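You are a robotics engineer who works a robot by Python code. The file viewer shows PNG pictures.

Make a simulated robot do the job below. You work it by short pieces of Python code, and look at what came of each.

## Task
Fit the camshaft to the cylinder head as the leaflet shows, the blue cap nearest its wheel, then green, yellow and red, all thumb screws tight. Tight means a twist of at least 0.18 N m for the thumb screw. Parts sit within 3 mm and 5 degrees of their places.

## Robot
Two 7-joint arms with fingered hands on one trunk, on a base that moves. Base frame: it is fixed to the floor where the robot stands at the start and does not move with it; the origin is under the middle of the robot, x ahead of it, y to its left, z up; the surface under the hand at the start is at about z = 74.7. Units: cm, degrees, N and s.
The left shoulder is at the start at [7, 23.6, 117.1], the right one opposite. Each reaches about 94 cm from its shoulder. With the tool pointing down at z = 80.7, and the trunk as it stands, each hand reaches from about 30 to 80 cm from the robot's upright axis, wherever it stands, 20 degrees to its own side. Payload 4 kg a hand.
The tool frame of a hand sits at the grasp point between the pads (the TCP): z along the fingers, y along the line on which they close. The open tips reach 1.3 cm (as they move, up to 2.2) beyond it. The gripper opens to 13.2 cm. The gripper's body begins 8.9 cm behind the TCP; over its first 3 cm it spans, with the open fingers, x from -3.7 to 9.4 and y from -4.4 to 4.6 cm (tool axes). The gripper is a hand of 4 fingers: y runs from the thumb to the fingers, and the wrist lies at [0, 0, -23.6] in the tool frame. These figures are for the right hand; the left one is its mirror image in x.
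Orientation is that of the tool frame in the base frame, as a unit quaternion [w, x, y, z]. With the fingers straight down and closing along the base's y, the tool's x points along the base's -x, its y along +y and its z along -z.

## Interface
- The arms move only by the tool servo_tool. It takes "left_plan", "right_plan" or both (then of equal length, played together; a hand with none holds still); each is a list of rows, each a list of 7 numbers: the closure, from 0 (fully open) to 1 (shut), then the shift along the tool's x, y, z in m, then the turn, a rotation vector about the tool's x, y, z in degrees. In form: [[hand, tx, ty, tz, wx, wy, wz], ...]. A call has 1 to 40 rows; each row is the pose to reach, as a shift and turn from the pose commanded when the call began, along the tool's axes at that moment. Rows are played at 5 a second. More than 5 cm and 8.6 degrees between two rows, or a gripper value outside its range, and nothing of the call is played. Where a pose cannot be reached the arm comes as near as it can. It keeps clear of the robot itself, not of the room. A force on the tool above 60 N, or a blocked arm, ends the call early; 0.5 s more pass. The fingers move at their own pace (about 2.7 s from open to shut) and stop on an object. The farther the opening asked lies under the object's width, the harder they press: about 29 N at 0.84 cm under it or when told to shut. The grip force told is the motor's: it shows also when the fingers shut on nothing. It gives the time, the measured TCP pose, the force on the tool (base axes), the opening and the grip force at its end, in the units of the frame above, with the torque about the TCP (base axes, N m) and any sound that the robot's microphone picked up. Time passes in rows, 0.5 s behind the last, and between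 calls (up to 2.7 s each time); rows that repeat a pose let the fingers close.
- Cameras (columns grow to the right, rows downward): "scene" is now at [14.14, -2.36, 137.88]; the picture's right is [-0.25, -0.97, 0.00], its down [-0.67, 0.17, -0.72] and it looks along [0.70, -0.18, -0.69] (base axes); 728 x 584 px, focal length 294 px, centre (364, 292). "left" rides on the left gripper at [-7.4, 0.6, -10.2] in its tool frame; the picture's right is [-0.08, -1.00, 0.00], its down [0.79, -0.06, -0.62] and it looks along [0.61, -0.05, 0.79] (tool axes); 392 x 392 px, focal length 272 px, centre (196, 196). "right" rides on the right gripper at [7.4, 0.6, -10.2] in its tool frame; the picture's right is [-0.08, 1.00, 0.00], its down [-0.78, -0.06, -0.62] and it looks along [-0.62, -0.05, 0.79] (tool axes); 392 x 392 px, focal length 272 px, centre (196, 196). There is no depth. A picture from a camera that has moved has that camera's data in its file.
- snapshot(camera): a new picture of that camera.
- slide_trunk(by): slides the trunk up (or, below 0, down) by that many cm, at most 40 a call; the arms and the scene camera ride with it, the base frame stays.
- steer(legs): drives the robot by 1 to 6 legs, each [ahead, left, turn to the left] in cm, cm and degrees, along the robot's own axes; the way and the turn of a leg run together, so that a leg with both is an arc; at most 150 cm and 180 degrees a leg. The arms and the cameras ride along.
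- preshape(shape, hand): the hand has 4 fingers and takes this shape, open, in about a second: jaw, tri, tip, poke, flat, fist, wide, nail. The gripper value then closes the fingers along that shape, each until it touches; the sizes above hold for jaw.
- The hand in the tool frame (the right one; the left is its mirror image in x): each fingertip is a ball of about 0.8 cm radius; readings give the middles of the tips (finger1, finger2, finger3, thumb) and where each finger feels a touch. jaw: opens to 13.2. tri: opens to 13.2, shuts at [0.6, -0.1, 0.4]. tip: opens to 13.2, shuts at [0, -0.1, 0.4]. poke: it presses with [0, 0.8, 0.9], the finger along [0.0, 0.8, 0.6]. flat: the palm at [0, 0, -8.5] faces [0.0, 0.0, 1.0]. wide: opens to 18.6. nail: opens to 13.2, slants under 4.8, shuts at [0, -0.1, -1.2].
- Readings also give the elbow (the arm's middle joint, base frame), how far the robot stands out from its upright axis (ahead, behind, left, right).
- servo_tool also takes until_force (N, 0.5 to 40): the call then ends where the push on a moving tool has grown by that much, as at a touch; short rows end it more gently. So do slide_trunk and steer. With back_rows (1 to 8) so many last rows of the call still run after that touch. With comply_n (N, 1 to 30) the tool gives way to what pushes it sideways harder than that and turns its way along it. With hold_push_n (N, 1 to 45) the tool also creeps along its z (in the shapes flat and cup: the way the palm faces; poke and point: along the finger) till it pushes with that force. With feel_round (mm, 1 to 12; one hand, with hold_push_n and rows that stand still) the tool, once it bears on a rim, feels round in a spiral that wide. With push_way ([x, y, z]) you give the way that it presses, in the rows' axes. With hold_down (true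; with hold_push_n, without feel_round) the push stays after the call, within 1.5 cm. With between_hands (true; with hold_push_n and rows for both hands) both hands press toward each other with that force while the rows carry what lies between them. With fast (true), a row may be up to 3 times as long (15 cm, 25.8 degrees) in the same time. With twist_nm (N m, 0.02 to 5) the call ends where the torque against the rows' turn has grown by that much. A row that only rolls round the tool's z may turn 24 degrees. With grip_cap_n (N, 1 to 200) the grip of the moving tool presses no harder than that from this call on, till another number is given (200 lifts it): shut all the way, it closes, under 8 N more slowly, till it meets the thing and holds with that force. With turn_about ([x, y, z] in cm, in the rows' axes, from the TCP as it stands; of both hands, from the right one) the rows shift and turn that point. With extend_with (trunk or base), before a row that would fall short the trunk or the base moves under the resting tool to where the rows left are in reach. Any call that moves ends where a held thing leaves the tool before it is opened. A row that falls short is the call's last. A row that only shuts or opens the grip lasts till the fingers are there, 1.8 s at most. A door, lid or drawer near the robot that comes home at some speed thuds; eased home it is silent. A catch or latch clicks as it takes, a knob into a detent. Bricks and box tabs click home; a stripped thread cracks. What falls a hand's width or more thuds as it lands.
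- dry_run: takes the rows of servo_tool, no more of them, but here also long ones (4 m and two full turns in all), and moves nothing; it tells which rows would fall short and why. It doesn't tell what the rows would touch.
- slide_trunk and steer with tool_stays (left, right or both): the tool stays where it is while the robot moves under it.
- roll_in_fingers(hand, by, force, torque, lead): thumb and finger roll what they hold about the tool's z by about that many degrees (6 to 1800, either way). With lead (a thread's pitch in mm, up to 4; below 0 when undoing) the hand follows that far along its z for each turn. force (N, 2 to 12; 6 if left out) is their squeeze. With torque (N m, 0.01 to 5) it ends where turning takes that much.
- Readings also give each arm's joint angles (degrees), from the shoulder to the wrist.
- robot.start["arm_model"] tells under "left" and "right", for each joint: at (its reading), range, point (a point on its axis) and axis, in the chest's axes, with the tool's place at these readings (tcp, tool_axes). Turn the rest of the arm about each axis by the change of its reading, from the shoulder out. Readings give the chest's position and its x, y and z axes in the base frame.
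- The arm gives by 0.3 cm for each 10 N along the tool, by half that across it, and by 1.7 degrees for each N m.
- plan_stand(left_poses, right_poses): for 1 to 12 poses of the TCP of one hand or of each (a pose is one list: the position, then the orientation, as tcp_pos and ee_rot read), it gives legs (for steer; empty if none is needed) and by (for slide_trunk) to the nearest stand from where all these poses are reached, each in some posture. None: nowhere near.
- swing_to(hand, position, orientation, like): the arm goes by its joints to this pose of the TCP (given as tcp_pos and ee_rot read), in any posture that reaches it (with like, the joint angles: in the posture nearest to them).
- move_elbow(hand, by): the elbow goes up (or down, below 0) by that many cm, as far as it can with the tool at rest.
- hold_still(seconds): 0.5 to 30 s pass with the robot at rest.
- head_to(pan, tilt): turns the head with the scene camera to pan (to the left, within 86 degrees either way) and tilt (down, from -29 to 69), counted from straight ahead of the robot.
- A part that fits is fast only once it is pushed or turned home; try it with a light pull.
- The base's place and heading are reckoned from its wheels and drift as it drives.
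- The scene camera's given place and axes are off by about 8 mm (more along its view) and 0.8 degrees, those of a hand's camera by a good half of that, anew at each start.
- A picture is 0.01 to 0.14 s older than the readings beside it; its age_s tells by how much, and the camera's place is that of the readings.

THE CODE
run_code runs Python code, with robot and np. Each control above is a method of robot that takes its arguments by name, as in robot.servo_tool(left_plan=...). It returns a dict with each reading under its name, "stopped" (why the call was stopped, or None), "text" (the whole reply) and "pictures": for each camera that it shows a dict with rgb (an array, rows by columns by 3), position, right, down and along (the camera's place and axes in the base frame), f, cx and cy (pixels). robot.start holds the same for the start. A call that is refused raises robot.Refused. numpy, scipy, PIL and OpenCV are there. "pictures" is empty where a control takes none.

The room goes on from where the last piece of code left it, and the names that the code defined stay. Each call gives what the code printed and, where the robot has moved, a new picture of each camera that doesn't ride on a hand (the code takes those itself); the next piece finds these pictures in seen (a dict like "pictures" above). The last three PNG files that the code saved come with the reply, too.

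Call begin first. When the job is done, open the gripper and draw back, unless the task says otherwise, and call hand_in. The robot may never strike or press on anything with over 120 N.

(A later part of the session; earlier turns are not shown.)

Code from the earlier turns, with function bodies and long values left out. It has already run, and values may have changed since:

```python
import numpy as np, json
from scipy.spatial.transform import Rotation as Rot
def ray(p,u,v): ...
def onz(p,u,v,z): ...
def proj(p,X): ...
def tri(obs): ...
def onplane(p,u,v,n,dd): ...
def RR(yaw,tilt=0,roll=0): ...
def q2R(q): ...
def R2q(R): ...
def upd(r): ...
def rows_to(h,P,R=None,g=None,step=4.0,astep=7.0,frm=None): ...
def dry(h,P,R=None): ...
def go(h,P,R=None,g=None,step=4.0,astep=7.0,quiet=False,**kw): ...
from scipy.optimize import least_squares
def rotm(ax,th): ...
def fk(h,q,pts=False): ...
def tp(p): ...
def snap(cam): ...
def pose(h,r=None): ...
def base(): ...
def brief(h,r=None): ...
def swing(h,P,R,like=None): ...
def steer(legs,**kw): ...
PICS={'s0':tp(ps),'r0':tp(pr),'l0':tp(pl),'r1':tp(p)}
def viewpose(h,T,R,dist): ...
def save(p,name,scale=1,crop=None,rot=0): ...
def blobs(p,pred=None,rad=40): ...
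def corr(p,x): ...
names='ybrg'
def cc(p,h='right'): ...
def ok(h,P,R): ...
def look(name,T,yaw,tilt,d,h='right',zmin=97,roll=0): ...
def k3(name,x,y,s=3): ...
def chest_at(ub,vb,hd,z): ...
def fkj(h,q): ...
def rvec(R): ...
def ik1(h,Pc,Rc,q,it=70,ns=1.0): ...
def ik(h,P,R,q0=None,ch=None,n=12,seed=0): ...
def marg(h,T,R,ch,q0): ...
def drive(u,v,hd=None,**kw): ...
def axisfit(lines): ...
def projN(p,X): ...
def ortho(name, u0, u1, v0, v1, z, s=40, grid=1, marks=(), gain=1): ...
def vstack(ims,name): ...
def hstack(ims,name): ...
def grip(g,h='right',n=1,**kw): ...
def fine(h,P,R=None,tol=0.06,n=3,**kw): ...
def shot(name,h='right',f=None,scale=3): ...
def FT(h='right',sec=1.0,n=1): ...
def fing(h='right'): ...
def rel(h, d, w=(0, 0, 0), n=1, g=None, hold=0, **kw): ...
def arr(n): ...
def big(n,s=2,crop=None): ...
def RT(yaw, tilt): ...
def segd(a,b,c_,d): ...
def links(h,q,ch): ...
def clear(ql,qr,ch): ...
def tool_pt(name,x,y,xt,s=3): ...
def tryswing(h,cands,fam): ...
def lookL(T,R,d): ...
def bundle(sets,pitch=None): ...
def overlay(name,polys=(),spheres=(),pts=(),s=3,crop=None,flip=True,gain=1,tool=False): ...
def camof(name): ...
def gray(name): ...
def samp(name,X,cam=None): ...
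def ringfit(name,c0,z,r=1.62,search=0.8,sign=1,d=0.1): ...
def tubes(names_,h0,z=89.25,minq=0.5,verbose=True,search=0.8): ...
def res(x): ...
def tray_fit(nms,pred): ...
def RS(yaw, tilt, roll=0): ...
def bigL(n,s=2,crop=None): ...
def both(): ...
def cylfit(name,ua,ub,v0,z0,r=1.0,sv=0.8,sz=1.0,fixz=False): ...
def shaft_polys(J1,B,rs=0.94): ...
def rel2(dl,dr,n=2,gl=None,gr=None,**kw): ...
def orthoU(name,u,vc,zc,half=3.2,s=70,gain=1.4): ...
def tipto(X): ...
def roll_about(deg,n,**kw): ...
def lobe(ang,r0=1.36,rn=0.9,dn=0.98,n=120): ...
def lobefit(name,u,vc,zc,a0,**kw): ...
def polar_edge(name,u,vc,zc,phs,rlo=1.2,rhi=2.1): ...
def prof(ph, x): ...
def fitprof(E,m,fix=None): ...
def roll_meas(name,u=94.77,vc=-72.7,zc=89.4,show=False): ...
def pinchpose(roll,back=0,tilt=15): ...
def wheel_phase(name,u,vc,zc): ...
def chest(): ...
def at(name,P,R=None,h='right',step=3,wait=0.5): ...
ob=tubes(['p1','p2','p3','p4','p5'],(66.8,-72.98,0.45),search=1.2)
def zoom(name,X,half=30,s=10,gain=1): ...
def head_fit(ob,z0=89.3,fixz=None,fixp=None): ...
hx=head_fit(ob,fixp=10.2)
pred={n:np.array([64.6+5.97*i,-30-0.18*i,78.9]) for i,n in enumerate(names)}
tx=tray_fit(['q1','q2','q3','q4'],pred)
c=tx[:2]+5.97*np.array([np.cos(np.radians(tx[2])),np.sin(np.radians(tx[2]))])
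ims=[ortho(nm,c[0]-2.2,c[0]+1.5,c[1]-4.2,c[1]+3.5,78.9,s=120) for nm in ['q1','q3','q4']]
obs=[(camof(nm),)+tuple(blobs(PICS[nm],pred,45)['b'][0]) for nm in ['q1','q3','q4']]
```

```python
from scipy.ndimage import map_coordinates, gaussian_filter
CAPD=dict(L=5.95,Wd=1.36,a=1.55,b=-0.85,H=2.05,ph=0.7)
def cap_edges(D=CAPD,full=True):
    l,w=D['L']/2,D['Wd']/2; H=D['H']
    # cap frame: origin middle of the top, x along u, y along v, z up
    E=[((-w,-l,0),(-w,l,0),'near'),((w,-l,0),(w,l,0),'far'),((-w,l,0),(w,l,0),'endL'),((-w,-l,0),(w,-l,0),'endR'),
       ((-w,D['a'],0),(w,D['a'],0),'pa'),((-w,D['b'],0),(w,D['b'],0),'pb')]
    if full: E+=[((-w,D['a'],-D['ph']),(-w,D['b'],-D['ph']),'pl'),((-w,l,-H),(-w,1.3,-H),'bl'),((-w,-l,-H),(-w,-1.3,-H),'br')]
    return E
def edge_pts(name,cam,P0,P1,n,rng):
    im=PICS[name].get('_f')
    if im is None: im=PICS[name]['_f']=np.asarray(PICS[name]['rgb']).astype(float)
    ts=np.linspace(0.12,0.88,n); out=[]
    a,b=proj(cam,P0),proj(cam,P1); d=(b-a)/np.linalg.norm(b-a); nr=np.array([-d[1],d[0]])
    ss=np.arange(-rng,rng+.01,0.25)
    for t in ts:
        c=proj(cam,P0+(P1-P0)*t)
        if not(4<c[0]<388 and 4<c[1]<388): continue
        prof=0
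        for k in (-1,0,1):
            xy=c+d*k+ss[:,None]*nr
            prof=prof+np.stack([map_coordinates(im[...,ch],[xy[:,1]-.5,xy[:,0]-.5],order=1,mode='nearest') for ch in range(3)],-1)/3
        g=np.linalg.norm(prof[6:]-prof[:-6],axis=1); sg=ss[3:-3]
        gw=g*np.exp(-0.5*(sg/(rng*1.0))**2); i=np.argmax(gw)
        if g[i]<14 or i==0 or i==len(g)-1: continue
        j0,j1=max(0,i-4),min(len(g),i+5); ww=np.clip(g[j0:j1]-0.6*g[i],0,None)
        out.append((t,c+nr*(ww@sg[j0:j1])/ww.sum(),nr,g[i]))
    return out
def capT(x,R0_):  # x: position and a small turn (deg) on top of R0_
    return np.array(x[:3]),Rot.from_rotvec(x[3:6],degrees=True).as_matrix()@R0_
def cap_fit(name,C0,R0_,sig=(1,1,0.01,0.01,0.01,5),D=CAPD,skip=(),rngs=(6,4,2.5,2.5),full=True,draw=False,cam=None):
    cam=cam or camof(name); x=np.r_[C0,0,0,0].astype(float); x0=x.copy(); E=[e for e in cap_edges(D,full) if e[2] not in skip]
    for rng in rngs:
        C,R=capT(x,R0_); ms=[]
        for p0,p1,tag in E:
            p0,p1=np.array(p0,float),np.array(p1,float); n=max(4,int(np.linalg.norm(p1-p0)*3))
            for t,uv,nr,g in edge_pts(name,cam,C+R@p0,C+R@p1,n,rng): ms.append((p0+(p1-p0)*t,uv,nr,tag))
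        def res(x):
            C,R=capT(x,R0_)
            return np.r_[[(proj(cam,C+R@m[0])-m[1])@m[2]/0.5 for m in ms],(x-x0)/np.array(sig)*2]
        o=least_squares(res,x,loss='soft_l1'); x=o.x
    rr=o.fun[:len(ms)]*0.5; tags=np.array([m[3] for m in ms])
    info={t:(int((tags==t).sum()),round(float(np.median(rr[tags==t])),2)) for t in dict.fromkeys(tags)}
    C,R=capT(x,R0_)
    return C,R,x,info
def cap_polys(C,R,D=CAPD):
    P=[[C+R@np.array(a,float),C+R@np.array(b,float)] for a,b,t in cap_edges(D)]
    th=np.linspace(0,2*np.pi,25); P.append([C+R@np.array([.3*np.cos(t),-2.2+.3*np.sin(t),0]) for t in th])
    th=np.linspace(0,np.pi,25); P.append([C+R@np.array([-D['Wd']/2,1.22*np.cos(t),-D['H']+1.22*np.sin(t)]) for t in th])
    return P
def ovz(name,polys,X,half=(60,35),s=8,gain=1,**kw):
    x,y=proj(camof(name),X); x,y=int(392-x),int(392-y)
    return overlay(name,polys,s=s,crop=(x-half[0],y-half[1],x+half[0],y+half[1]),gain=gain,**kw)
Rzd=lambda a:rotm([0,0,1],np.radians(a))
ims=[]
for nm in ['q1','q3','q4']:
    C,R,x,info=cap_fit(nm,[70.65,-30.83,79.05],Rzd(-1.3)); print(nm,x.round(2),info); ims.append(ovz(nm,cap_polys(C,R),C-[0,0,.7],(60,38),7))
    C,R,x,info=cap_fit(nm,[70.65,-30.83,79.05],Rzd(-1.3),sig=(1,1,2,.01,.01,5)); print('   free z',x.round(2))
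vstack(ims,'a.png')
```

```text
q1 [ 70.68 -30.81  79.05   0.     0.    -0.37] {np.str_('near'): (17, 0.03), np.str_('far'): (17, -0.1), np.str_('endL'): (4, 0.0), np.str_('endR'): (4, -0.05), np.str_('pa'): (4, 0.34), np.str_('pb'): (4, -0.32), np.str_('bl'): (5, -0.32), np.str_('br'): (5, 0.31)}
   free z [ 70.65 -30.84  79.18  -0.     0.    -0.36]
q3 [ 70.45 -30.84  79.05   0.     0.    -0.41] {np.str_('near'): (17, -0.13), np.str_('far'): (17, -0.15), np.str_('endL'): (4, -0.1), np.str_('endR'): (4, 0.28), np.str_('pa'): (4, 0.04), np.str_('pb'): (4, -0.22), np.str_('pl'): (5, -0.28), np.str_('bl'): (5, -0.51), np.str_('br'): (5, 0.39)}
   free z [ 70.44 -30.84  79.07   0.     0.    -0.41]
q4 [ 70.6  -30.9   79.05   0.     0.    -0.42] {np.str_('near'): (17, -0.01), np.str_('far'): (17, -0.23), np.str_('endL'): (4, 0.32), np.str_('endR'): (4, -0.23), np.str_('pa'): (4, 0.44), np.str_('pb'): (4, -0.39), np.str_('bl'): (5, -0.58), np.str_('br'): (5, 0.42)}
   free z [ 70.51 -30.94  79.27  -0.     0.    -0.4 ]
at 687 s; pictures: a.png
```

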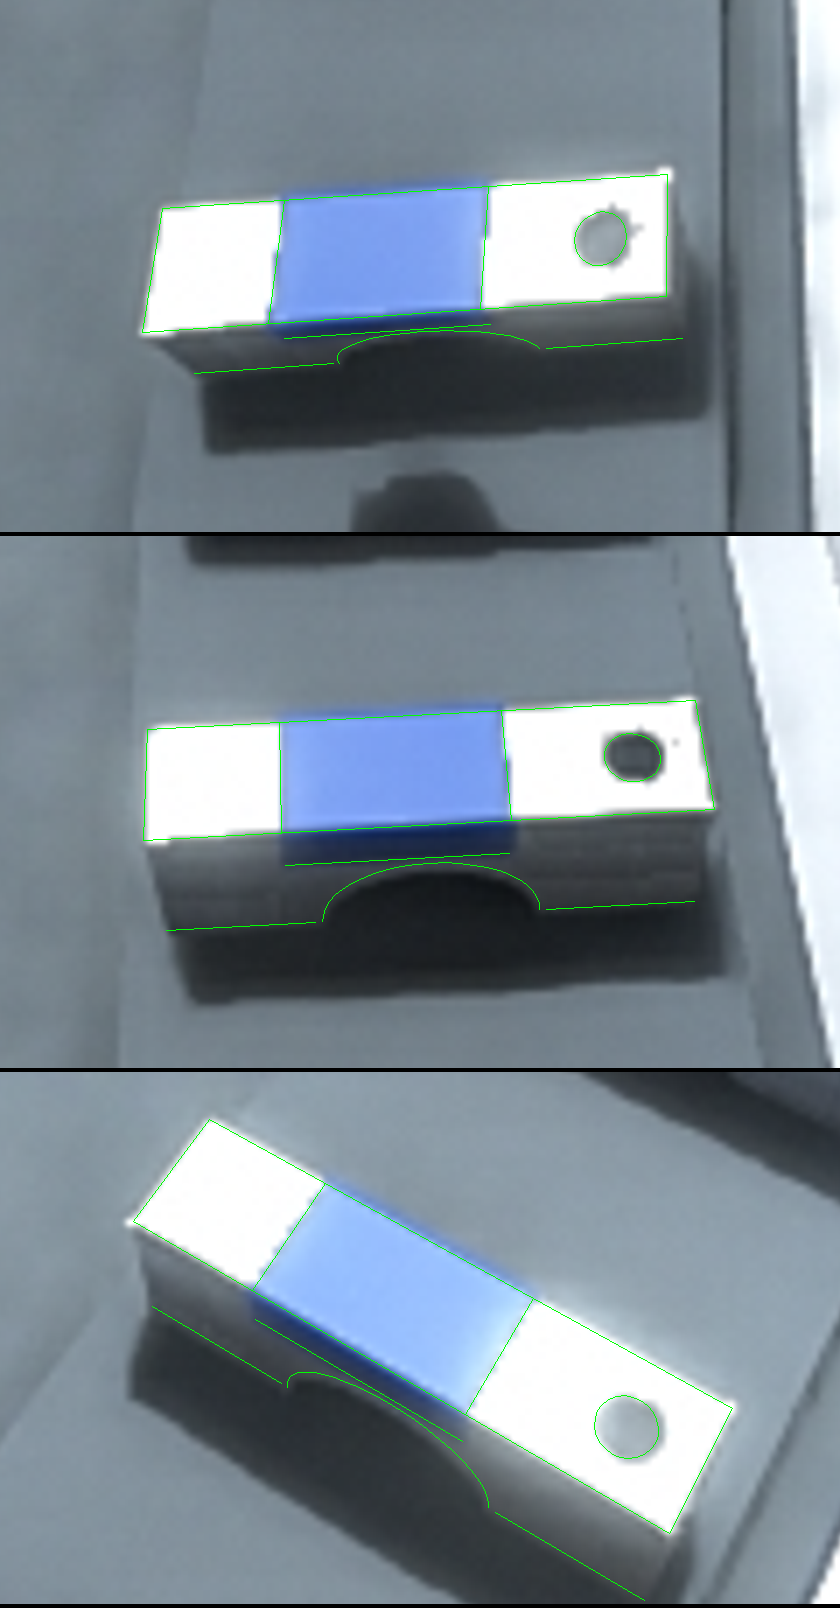

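```python
CAPD['H']=2.1
Rp=RR(-1.7)
go('right',[70.55,-30.8,85],Rp,g=0.40,step=3,quiet=True); grip(0.40,n=2)
fine('right',[70.55,-30.78,81.6],Rp,n=1,until_force=4)
fing(); shot('b0')
C,R,x,info=cap_fit('b0',[70.55,-30.85,79.08],Rzd(-1.7)); print(x.round(2),info)
P,Rt=PICS['b0']['pose']; print('cap in tool',Rt.T@(C-P))
overlay('b0',cap_polys(C,R),s=3).save('a.png')
```

```text
right t 691.4 pos [ 70.4  -30.94  81.65] z [0.002, -0.0, -1.0] yaw -1.7 F [-0.5 -0.6 -0.4] M [-0.   -0.01  0.01] w 7.81 gf 0.1 J [114.5, -5.1, 127.2, 114.4, 49.1, 9.0, 138.0] stop None
{'right_gripper_width': 7.81, 'right_grasp_force': 0.1, 'right_fingertips': [[2.29, 4.63, 0.54], [-0.12, 4.71, 0.57], [-2.27, 4.73, 0.48], [0.0, -4.87, 0.42]]}
[ 70.5  -30.82  79.08   0.     0.    -0.08] {np.str_('near'): (15, -0.19), np.str_('far'): (17, -0.04), np.str_('endL'): (4, -0.35), np.str_('endR'): (4, 0.87), np.str_('pa'): (4, 0.62), np.str_('pb'): (4, -0.53), np.str_('pl'): (7, -0.31), np.str_('bl'): (4, -0.21), np.str_('br'): (4, 0.19)}
cap in tool [-0.09  0.13  2.57]
at 691 s; pictures: scene, a.png
```

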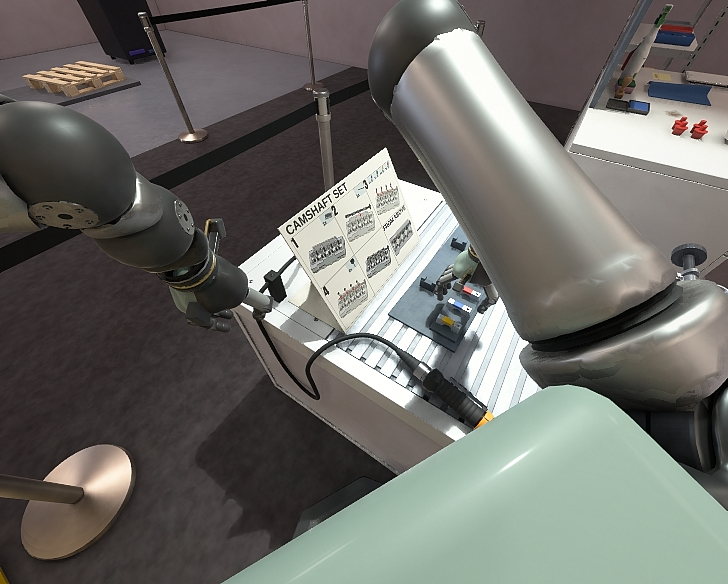

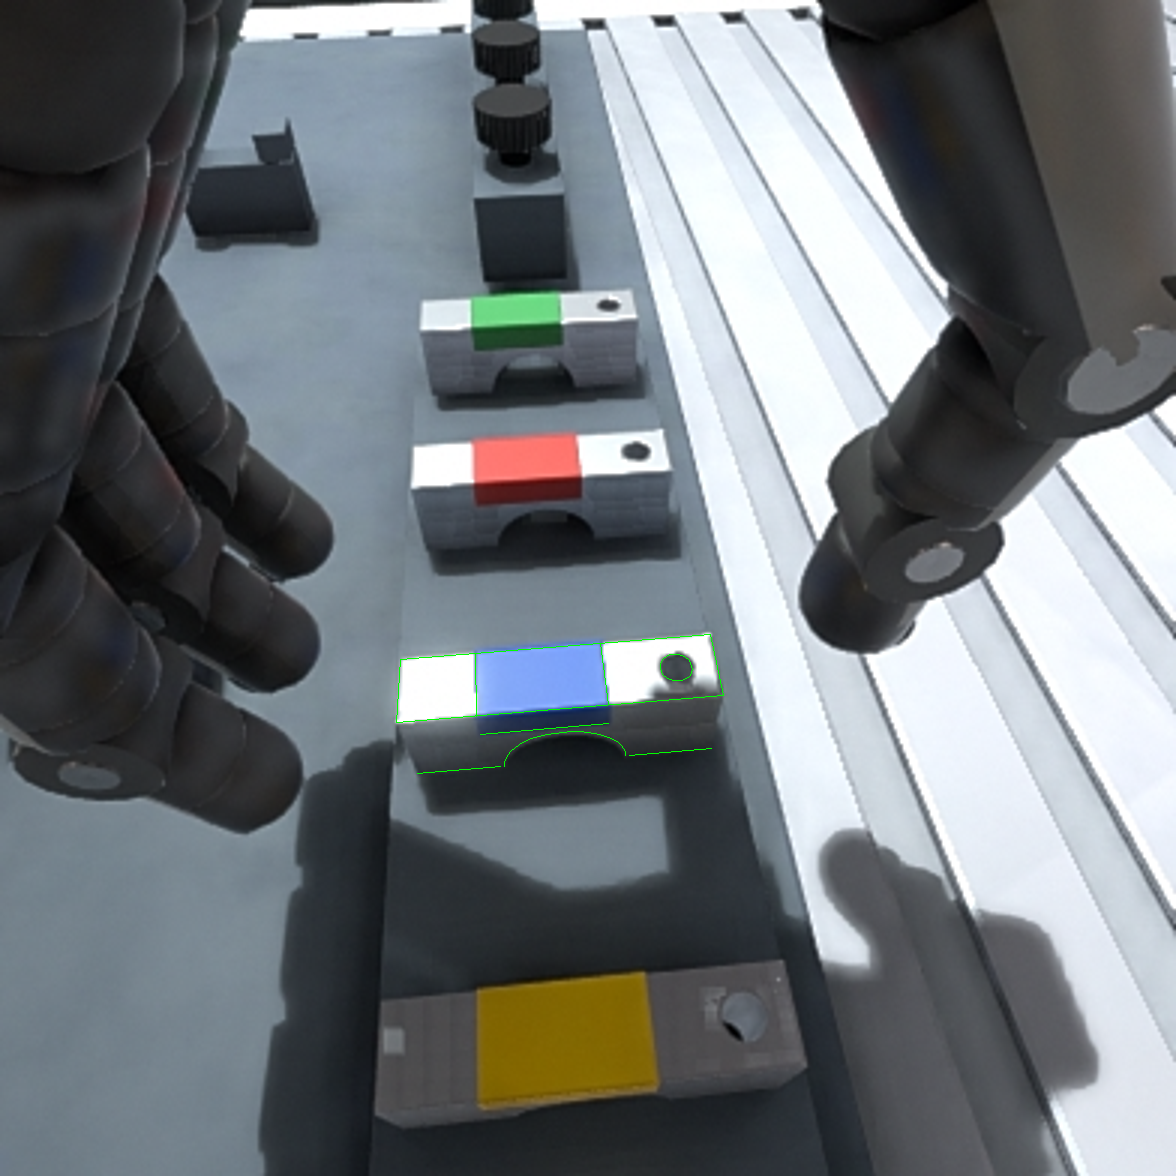

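```python
ims=[ortho(nm,69,77,-28,-18,79.3,s=70,gain=1.6) for nm in ['q1','q3','q4']]
hstack(ims,'a.png')
ims=[ortho(nm,69,77,-28,-18,76.05,s=70,gain=1.6) for nm in ['q1','q3','q4']]
hstack(ims,'b.png')
```

```text
at 691 s; pictures: a.png, b.png
```

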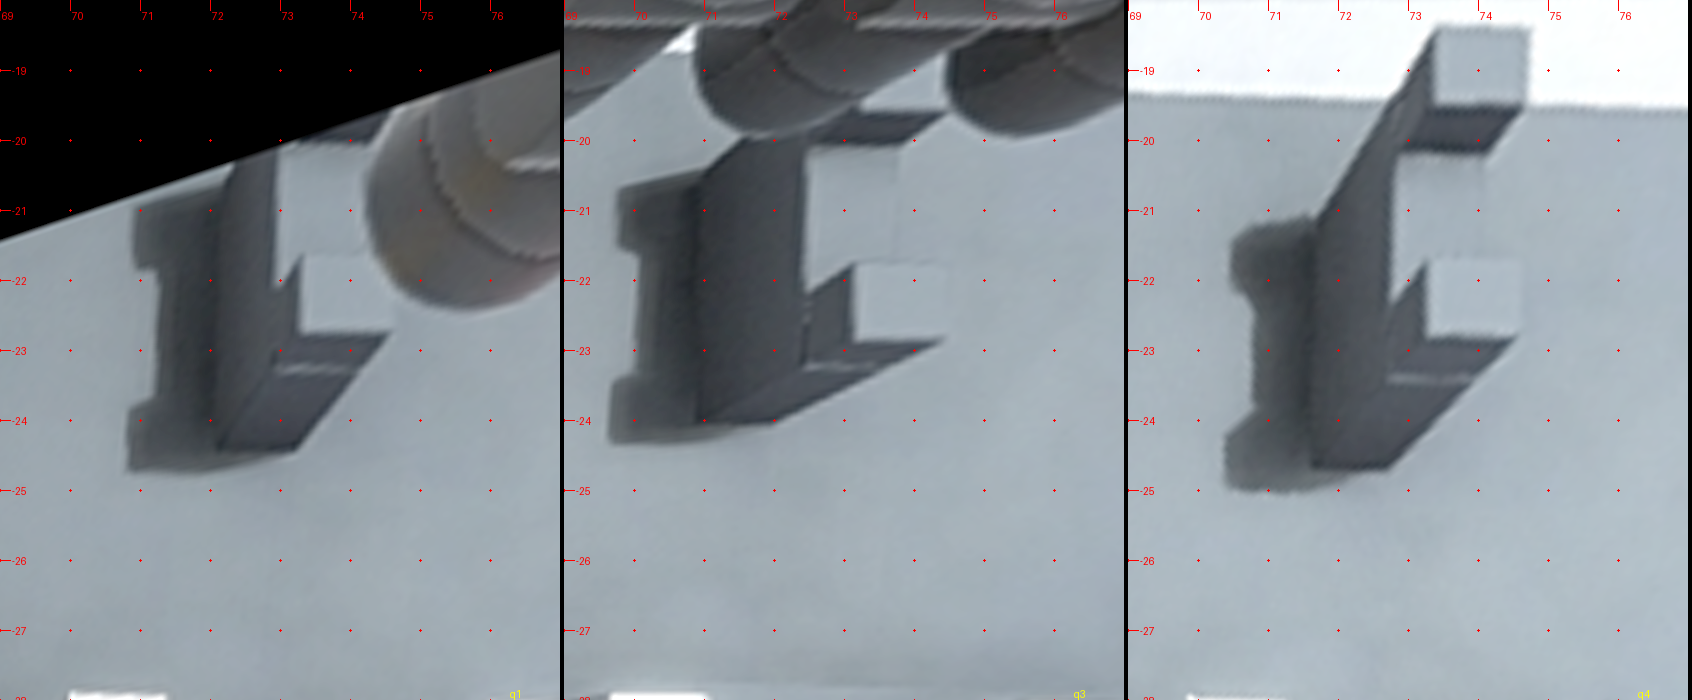

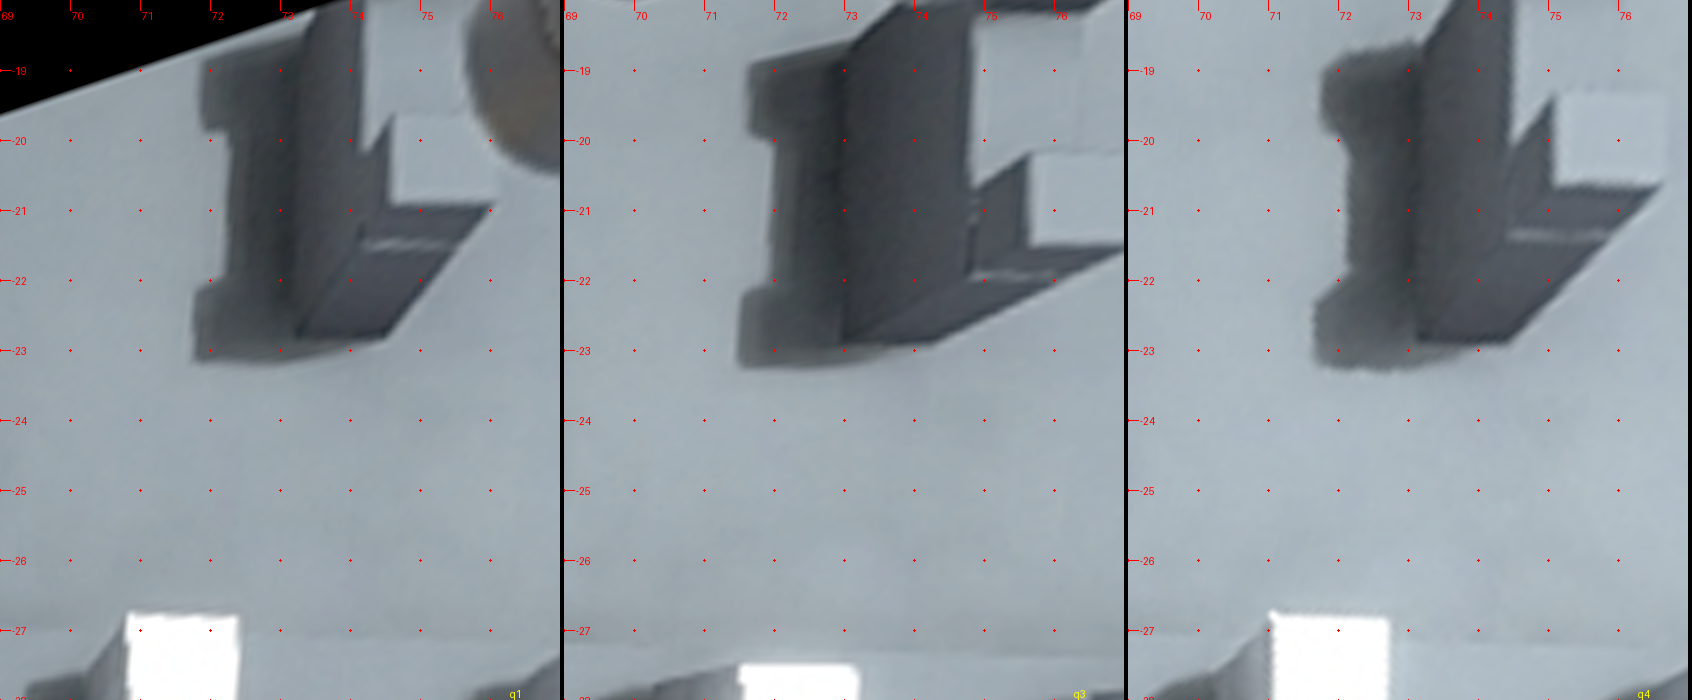

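```python
def relT(d,w=(0,0,0),n=1,g=None,hold=0,h='right',**kw):
    R=pose(h)[1]; return rel(h,R@np.array(d,float),R@np.array(w,float),n,g,hold,**kw)
def inf(info): return {str(k):v for k,v in info.items()}
relT([-0.09,0.23,0],n=1,hold=1)
relT([0,0,2.92],n=5,hold=1,until_force=3)
shot('b1'); fing()
C,R,x,info=cap_fit('b1',[70.55,-30.85,79.08],Rzd(-1.7)); print(x.round(2),inf(info))
P,Rt=PICS['b1']['pose']; print('cap in tool',Rt.T@(C-P))
C2,R2,x,info=cap_fit('b1',C,R,sig=(1,1,1,.01,.01,5)); print('free z',x.round(2),Rt.T@(C2-P))
overlay('b1',cap_polys(C,R),s=3).save('a.png')
```

```text
right t 691.9 pos [ 70.51 -30.54  81.69] z [0.002, -0.0, -1.0] yaw -1.7 F [-0.3 -0.2 -0.1] M [0.03 0.   0.  ] w 7.81 gf 0.1 J [114.4, -5.1, 127.3, 113.8, 49.1, 9.3, 138.4] stop None
right t 693.5 pos [ 70.63 -30.6   78.7 ] z [0.002, -0.0, -1.0] yaw -1.7 F [-0.8 -0.1 -0.1] M [ 0.   -0.02 -0.01] w 7.81 gf 0.1 J [110.8, -3.7, 129.4, 111.6, 47.9, 6.5, 139.4] stop None
{'right_gripper_width': 7.81, 'right_grasp_force': 0.1, 'right_fingertips': [[2.29, 4.63, 0.54], [-0.12, 4.71, 0.57], [-2.27, 4.73, 0.48], [0.0, -4.87, 0.42]]}
[ 70.47 -30.73  79.08   0.     0.    -0.19] {'near': (17, -0.28), 'far': (17, -0.06), 'endL': (3, -1.35), 'endR': (4, 0.99), 'pa': (4, -0.1), 'pb': (3, 0.3), 'pl': (7, -0.28), 'bl': (3, -0.15), 'br': (3, -0.02)}
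cap in tool [ 0.16 -0.13 -0.38]
free z [ 70.54 -30.73  78.98   0.     0.    -0.05] [ 0.09 -0.13 -0.28]
at 693 s; pictures: scene, a.png
```

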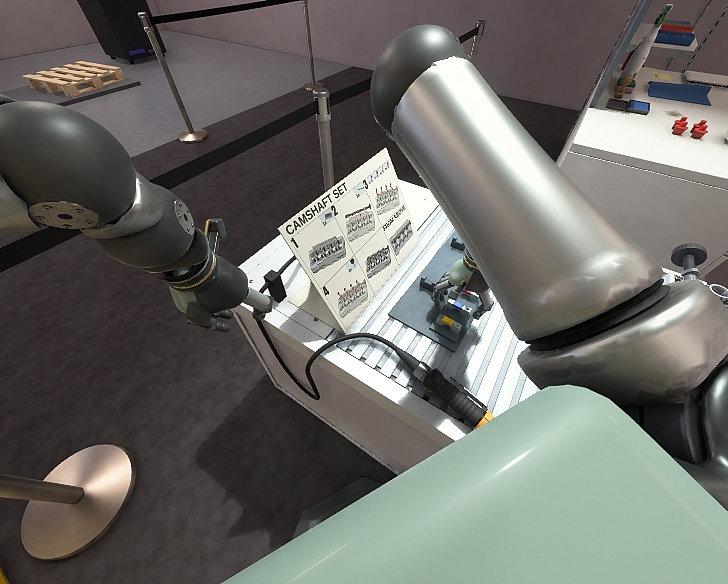

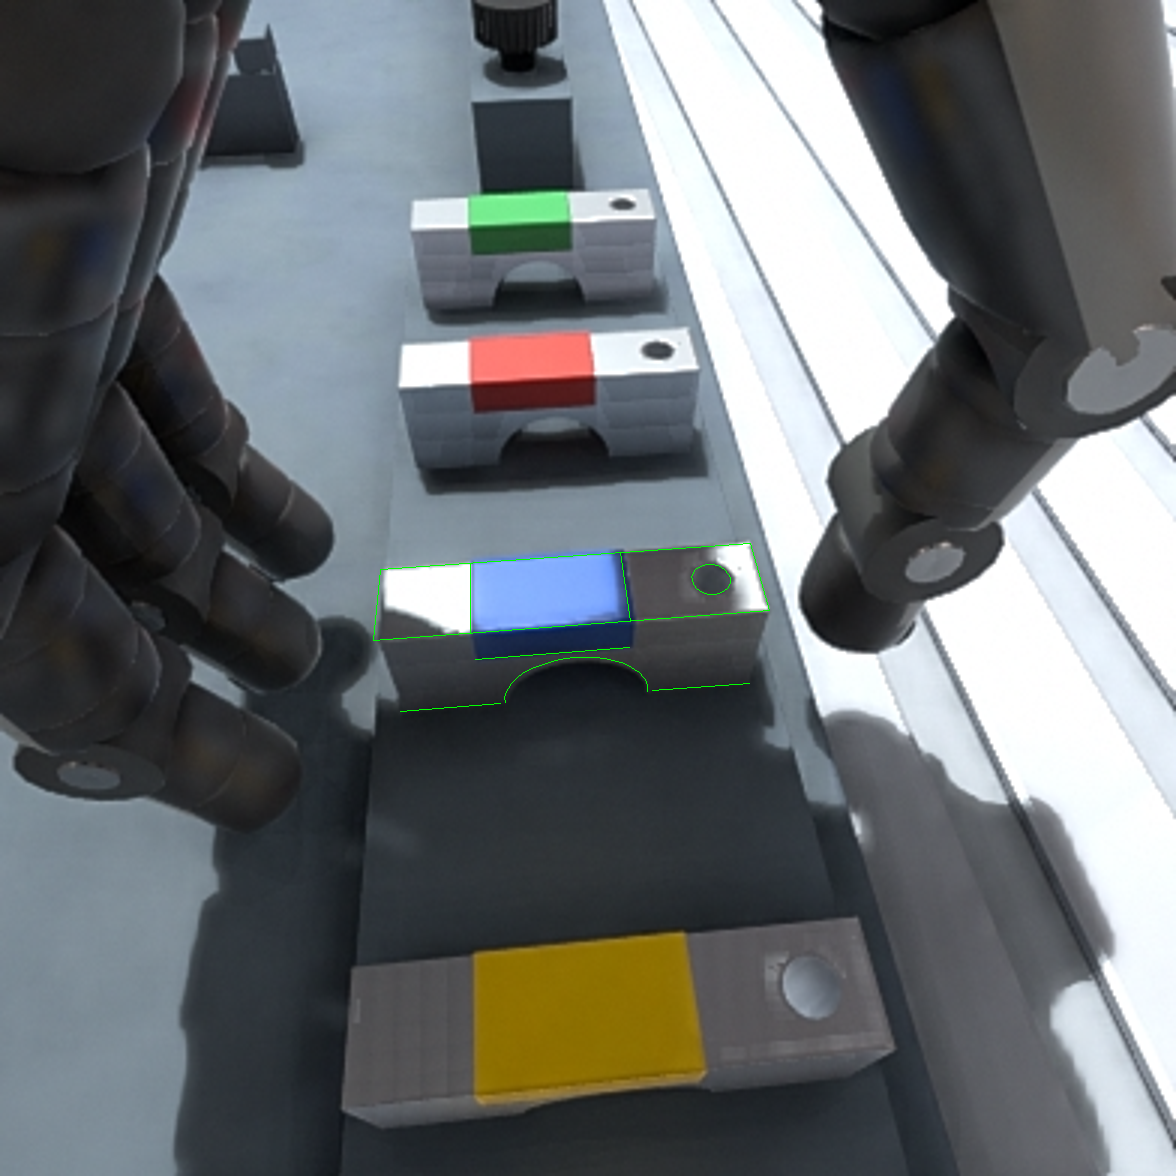

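```python
relT([0.08,0,0],n=1,hold=1)
r=grip(0.60,n=4,grip_cap_n=14); brief('right'); fing()
print(FT()); shot('b2')
C,R,x,info=cap_fit('b2',[70.55,-30.75,79.05],Rzd(-1.7)); print(x.round(2),inf(info))
P,Rt=PICS['b2']['pose']; print('cap in tool',Rt.T@(C-P))
overlay('b2',cap_polys(C,R),s=3).save('a.png')
```

```text
right t 693.9 pos [ 70.47 -30.76  78.83] z [0.002, -0.0, -1.0] yaw -1.7 F [-0.1  0.8  0.7] M [ 0.01 -0.    0.01] w 7.81 gf 0.1 J [110.9, -3.8, 129.3, 111.9, 47.9, 6.4, 139.3] stop None
right t 696.0 pos [ 70.47 -30.75  78.84] z [0.002, -0.0, -1.0] yaw -1.7 F [-0.3 -0.8  0. ] M [0.02 0.   0.04] w 5.38 gf 3.7 J [110.9, -3.8, 129.3, 111.9, 47.9, 6.4, 139.3] stop None
{'right_gripper_width': 5.38, 'right_grasp_force': 3.7, 'right_fingertips': [[2.3, 3.24, 0.54], [0.01, 3.75, 0.55], [-2.31, 3.29, 0.52], [-0.05, -3.8, 0.37]], 'right_touch': [None, [0.0, 3.03, 0.52], None, [0.01, -2.97, 0.34]]}
(array([-0.3 , -0.83,  0.13]), array([ 0.01,  0.03, -0.03]))
[ 70.54 -30.66  79.05   0.     0.    -0.3 ] {'near': (17, -0.21), 'far': (17, -0.43), 'endL': (4, -0.24), 'endR': (4, 0.51), 'pa': (4, 0.36), 'pb': (4, -1.03), 'pl': (7, -0.48), 'bl': (5, -0.67), 'br': (5, 0.2)}
cap in tool [-0.06  0.11 -0.21]
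at 697 s; pictures: scene, a.png
```

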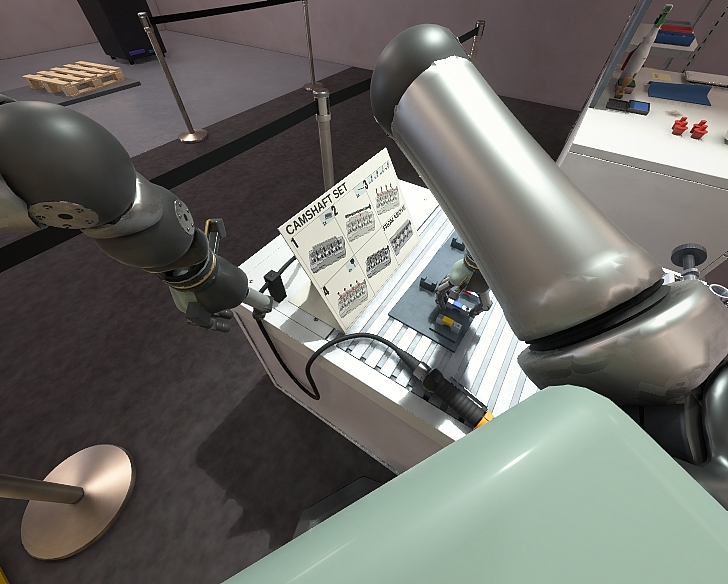

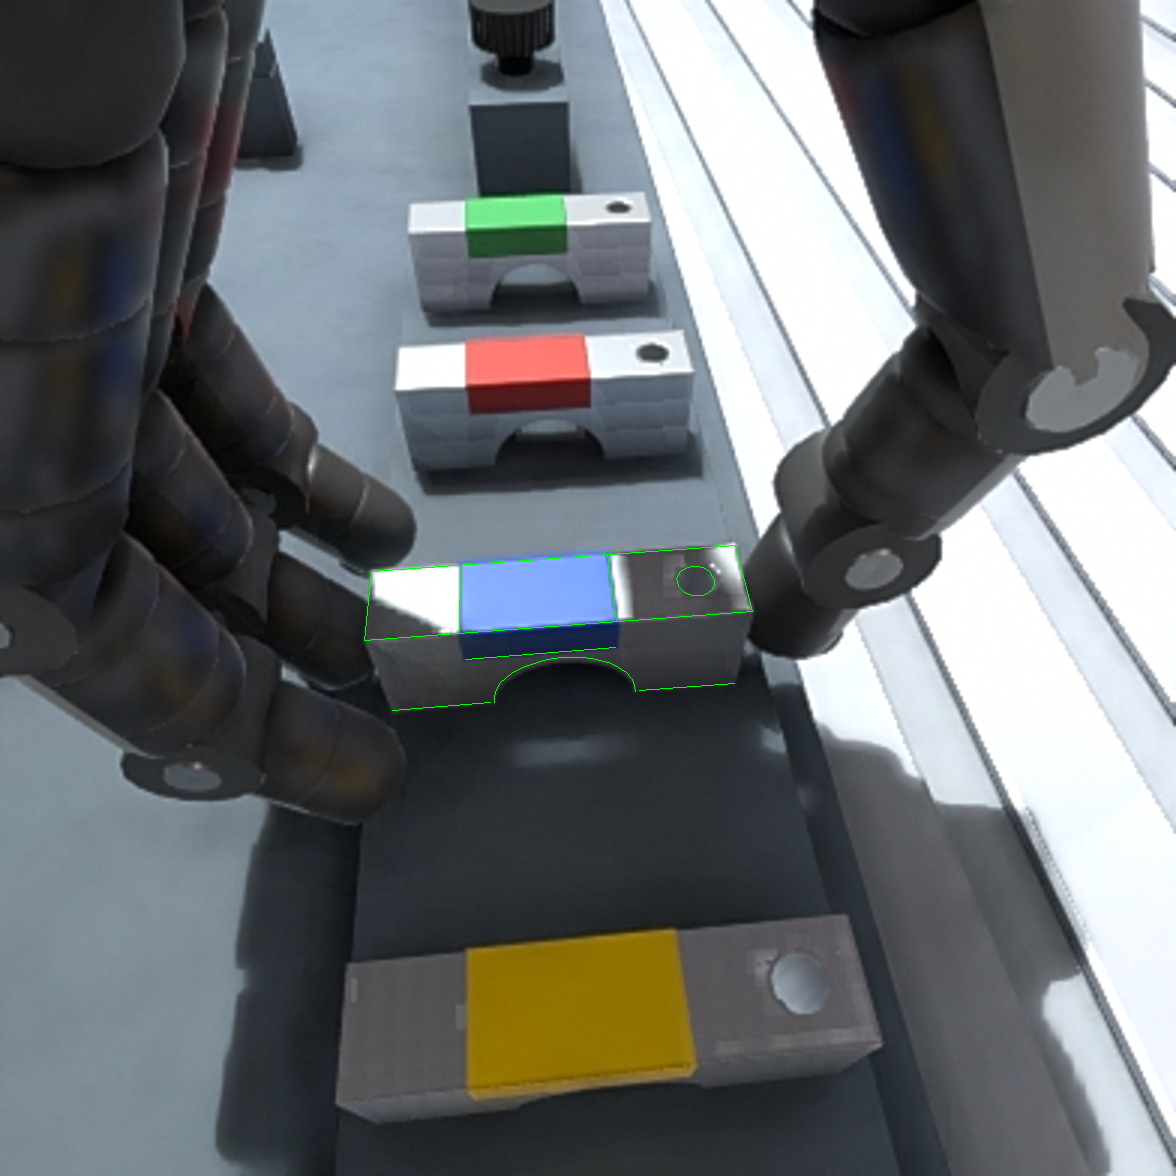

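```python
r=grip(0.635,n=3); brief('right'); fing()
print(FT()); shot('b3')
C,R,x,info=cap_fit('b3',[70.55,-30.7,79.05],Rzd(-1.9)); print(x.round(2),inf(info))
P,Rt=PICS['b3']['pose']; print('cap in tool',Rt.T@(C-P))
overlay('b3',cap_polys(C,R),s=2).save('a.png')
```

```text
right t 698.3 pos [ 70.47 -30.8   78.85] z [0.002, -0.0, -1.0] yaw -1.7 F [-0.5 -0.9  0.2] M [-0.02  0.   -0.01] w 5.15 gf 8.9 J [110.9, -3.8, 129.3, 111.9, 47.9, 6.4, 139.2] stop None
{'right_gripper_width': 5.15, 'right_grasp_force': 8.9, 'right_fingertips': [[2.31, 2.94, 0.42], [0.01, 3.75, 0.55], [-2.27, 3.03, 0.56], [-0.01, -3.64, 0.42]], 'right_touch': [None, [-0.01, 3.1, 0.47], None, [0.02, -2.9, 0.4]]}
(array([-0.09, -2.56,  0.76]), array([-0.03, -0.01, -0.01]))
[ 70.57 -30.61  79.05   0.     0.     0.19] {'near': (16, -0.16), 'far': (17, -0.43), 'endL': (4, 0.06), 'endR': (4, 0.04), 'pa': (4, 0.83), 'pb': (4, -1.04), 'pl': (7, -0.35), 'bl': (5, -1.07), 'br': (5, 0.38)}
cap in tool [-0.11  0.1  -0.28]
at 699 s; pictures: scene, a.png
```

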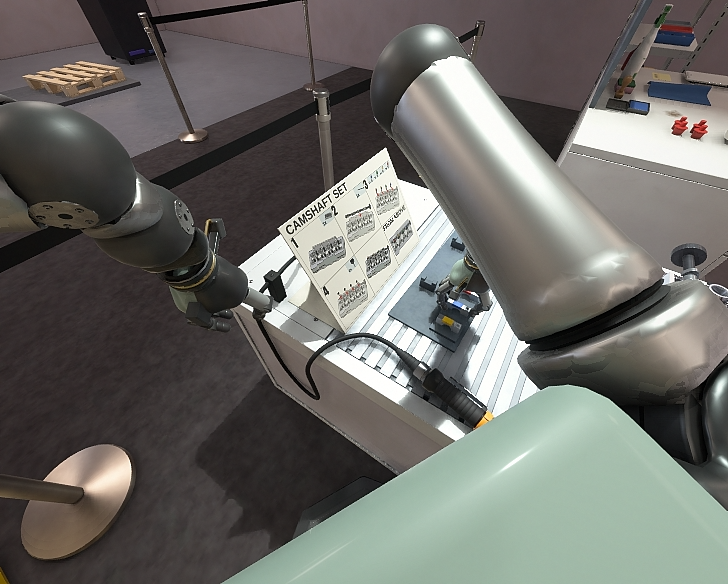

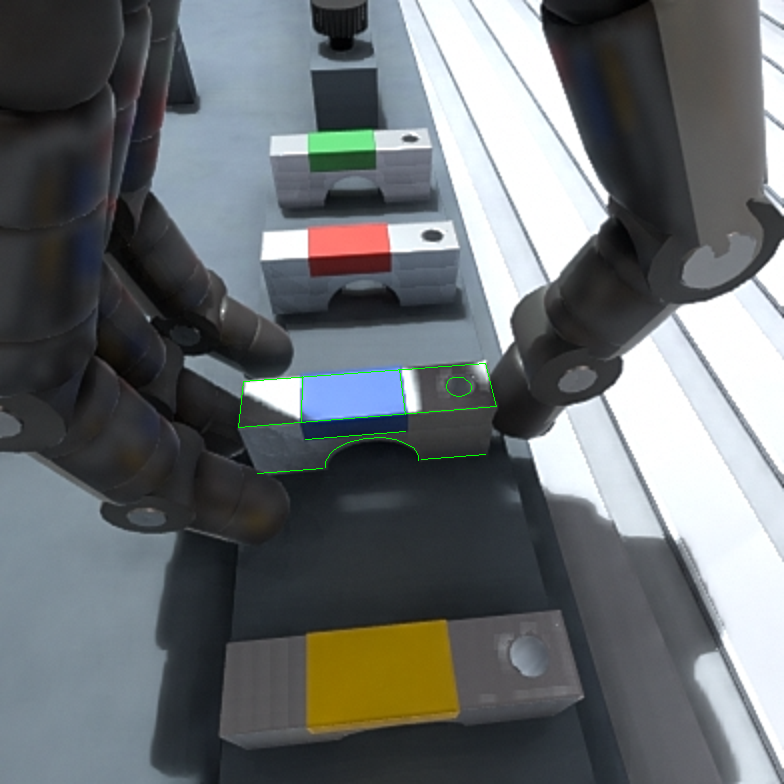

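```python
rel('right',[0,-0.1,0],n=1,hold=1); print(FT())
rel('right',[0,0,0.5],n=2,hold=1,until_force=4); print(FT()); shot('b4')
rel('right',[0,0,1.5],n=4,hold=1,until_force=4); print(FT()); shot('b5'); fing()
hstack([big(n,3,(90,130,300,290)) for n in ['b4','b5']],'a.png')
```

```text
right t 700.2 pos [ 70.46 -30.73  78.73] z [0.002, -0.0, -1.0] yaw -1.7 F [-0.2 -3.2  1.6] M [-0.01 -0.02 -0.01] w 4.96 gf 4.9 J [110.8, -3.7, 129.3, 112.0, 48.0, 6.3, 139.1] stop None
(array([-0.  , -2.34,  1.95]), array([-0.  , -0.01, -0.04]))
right t 702.3 pos [ 70.47 -30.81  79.12] z [0.002, -0.002, -1.0] yaw -1.7 F [-0.6 -1.8 -1.5] M [-0.04 -0.01  0.01] w 4.97 gf 5.1 J [111.3, -4.0, 128.9, 112.3, 48.1, 6.8, 139.0] stop None
(array([-0.33, -1.53, -0.09]), array([-0.01, -0.01,  0.02]))
right t 704.8 pos [ 70.45 -30.6   80.7 ] z [0.002, -0.0, -1.0] yaw -1.7 F [-0.6  0.2 -0.1] M [ 0.03 -0.02 -0.02] w 5.07 gf 9.7 J [113.2, -4.8, 127.8, 113.3, 48.9, 8.2, 138.7] stop None
(array([ 0.1 , -0.1 , -0.45]), array([0.02, 0.03, 0.  ]))
{'right_gripper_width': 5.06, 'right_grasp_force': 9.6, 'right_fingertips': [[2.3, 3.0, 0.54], [0.02, 3.84, 0.49], [-2.3, 2.91, 0.43], [0.08, -3.51, 0.29]], 'right_touch': [None, [-0.03, 3.24, 0.45], None, [-0.01, -2.81, 0.4]]}
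at 706 s; pictures: scene, a.png
```

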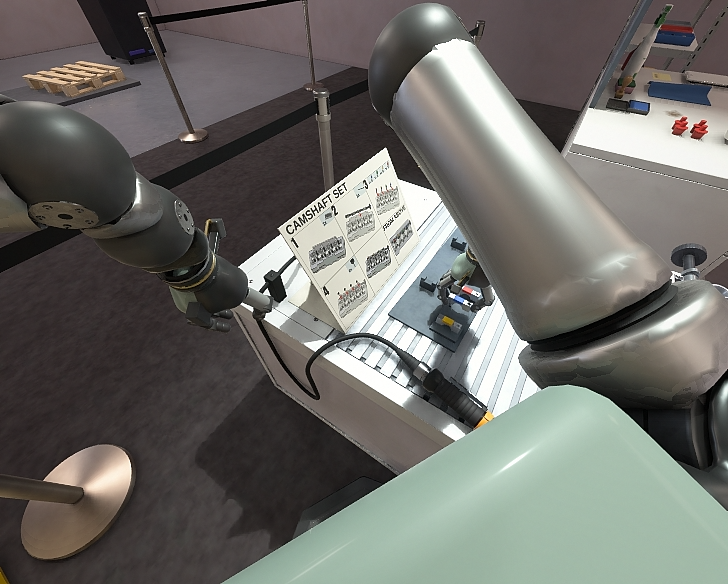

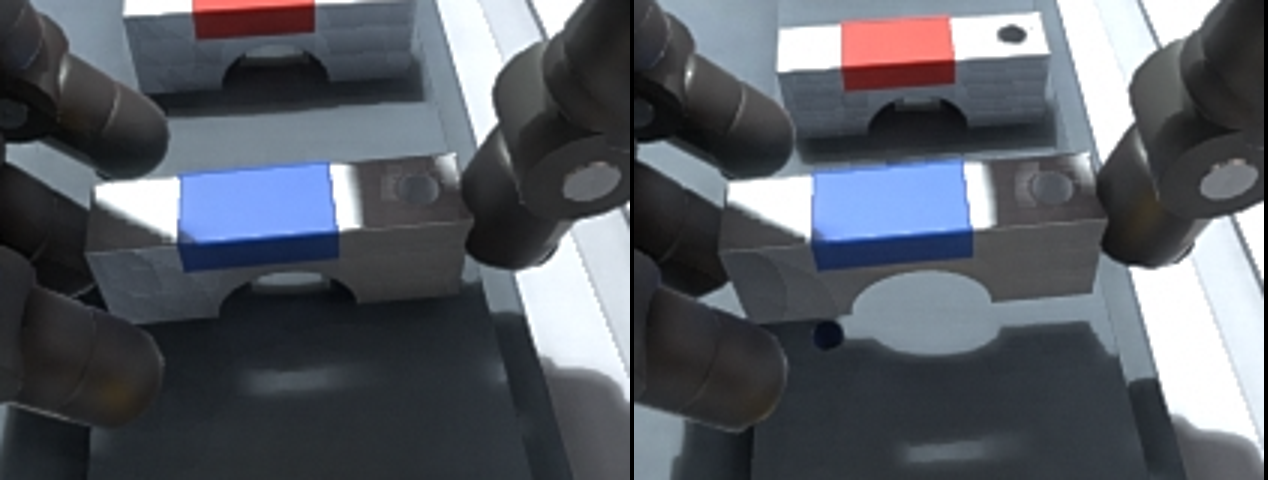

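```python
x_,q=ringfit('b5',(70.6,-28.6),77.0,r=0.3,search=0.5); print('pad hole',x_,q)
rel('right',[0,0,8],n=4,hold=1,until_force=6); shot('b6')
def inhand(name,Ct,Rt0,sig=(.5,.5,.15,3,5,3),**kw):
    P,Rt=PICS[name]['pose']
    C,R,x,info=cap_fit(name,P+Rt@Ct,Rt@Rt0,sig=sig,**kw)
    Ct2=Rt.T@(C-P); Rt2=Rt.T@R
    print(name,'cap in tool',Ct2.round(2),'turn vs level(uvz)',Rot.from_matrix(RR(0)@Rt2).as_rotvec(degrees=True).round(1),inf(info))
    return Ct2,Rt2,C,R
RC0=RR(0).T
for nm in ['b3','b5','b6']:
    Ct,Rtc,C,R=inhand(nm,np.array([-0.05,0.15,-0.28]),RC0)
ovz('b6',cap_polys(C,R),C-[0,0,.7],(100,60),6).save('a.png')
```

```text
pad hole [ 70.55 -28.74   0.3 ] 0.5063124599137528
right t 709.7 pos [ 70.27 -30.51  88.62] z [0.002, -0.0, -1.0] yaw -1.7 F [ 0.3  0.2 -0.1] M [-0.04  0.02 -0.01] w 4.97 gf 5.5 J [122.3, -8.5, 121.9, 117.0, 52.7, 17.1, 137.3] stop None
b3 cap in tool [-0.05  0.09 -0.37] turn vs level(uvz) [0.6 0.8 0.5] {'near': (16, 0.01), 'far': (17, -0.31), 'endL': (4, -0.46), 'endR': (4, 0.5), 'pa': (4, 0.73), 'pb': (4, -0.73), 'pl': (7, -0.3), 'bl': (5, -0.51), 'br': (5, 0.04)}
b5 cap in tool [-0.02  0.09 -0.39] turn vs level(uvz) [0.3 2.2 0.6] {'near': (16, 0.09), 'far': (17, -0.41), 'endL': (4, -0.63), 'endR': (4, 0.7), 'pa': (4, 0.62), 'pb': (4, -0.72), 'pl': (7, -0.47), 'bl': (5, -0.14), 'br': (5, 0.12)}
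b6 cap in tool [-0.01  0.02 -0.52] turn vs level(uvz) [-1.1  2.  -0.8] {'near': (17, -0.01), 'far': (17, -0.24), 'endL': (4, -0.75), 'endR': (1, 1.1), 'pa': (4, 0.52), 'pb': (4, -0.19), 'pl': (7, -0.45), 'bl': (5, -0.06), 'br': (5, 0.06)}
at 710 s; pictures: scene, a.png
```

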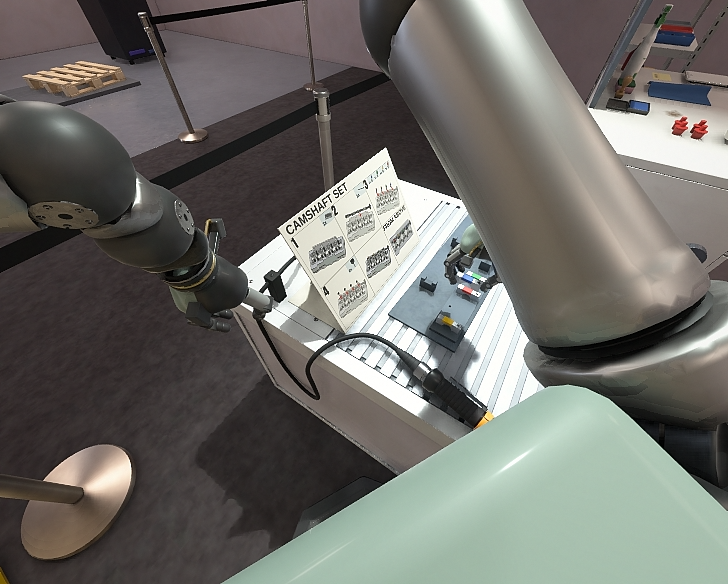

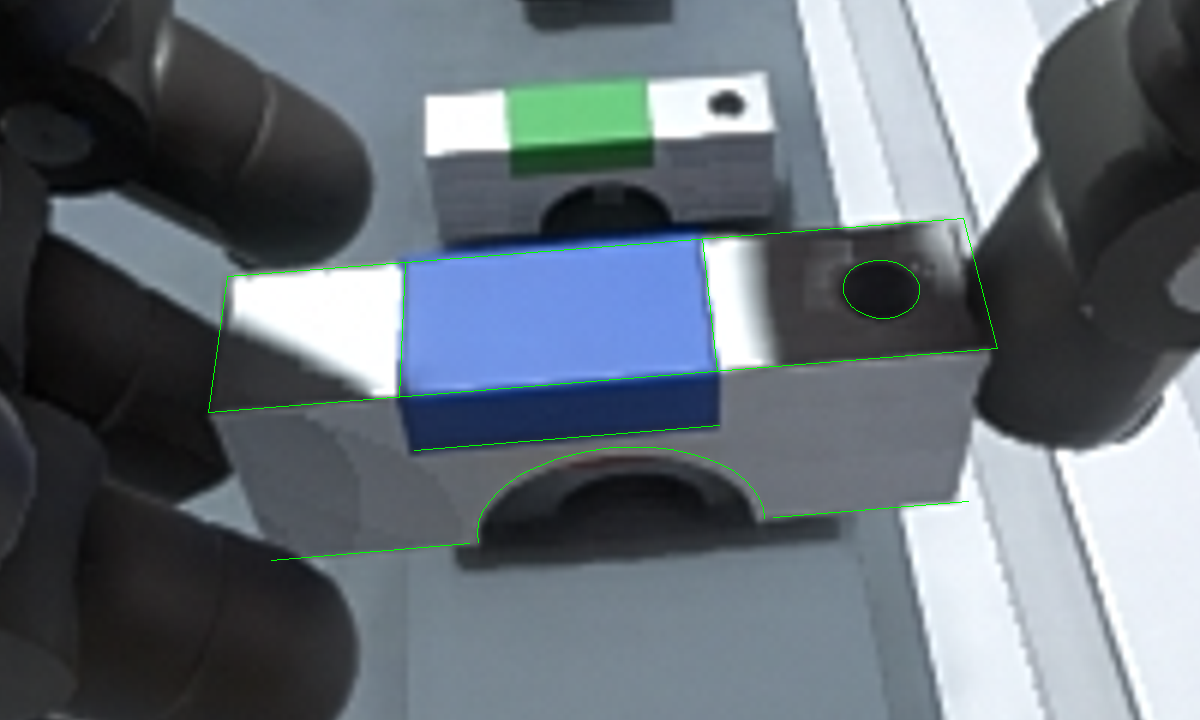

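```python
CAPD.update(L=5.88,a=1.58,b=-0.88,Wd=1.38)
go('right',[76,-40,98],RR(-1),step=3,quiet=True)
HY=0.65
go('right',[97.75,-72.15,98],RR(HY),step=3,quiet=True)
fine('right',[97.75,-72.15,94.2],RR(HY),n=1,until_force=3)
shot('b7'); fing()
Ct,Rtc,C,R=inhand('b7',Ct,RC0)
print(C)
for i in (3,):
    print(ringfit('b7',(97.82,-77.55),89.42))
overlay('b7',cap_polys(C,R),s=3).save('a.png')
```

```text
right t 717.7 pos [ 97.89 -72.04  94.44] z [0.004, -0.0, -1.0] yaw 0.8 F [ 0.4  0.2 -0.5] M [-0.02 -0.06  0.  ] w 5.0 gf 5.7 J [149.3, 69.0, 102.3, 34.8, 51.8, 65.1, 113.6] stop None
{'right_gripper_width': 5.0, 'right_grasp_force': 5.7, 'right_fingertips': [[2.28, 2.88, 0.53], [-0.05, 3.84, 0.64], [-2.28, 2.91, 0.53], [-0.01, -3.49, 0.43]], 'right_touch': [None, [0.06, 3.16, 0.56], None, [-0.03, -2.84, 0.33]]}
b7 cap in tool [ 0.12  0.33 -0.32] turn vs level(uvz) [-0.3  1.3  0. ] {'near': (17, 0.16), 'far': (17, -0.36), 'endL': (4, -0.17), 'endR': (3, 0.3), 'pa': (4, -0.11), 'pb': (4, 0.16), 'pl': (7, -0.26), 'bl': (4, -0.03), 'br': (3, 0.06)}
[ 97.77 -71.71  94.76]
(array([ 97.83, -77.37,   1.58]), np.float64(0.96313002628774))
at 718 s; pictures: scene, a.png
```

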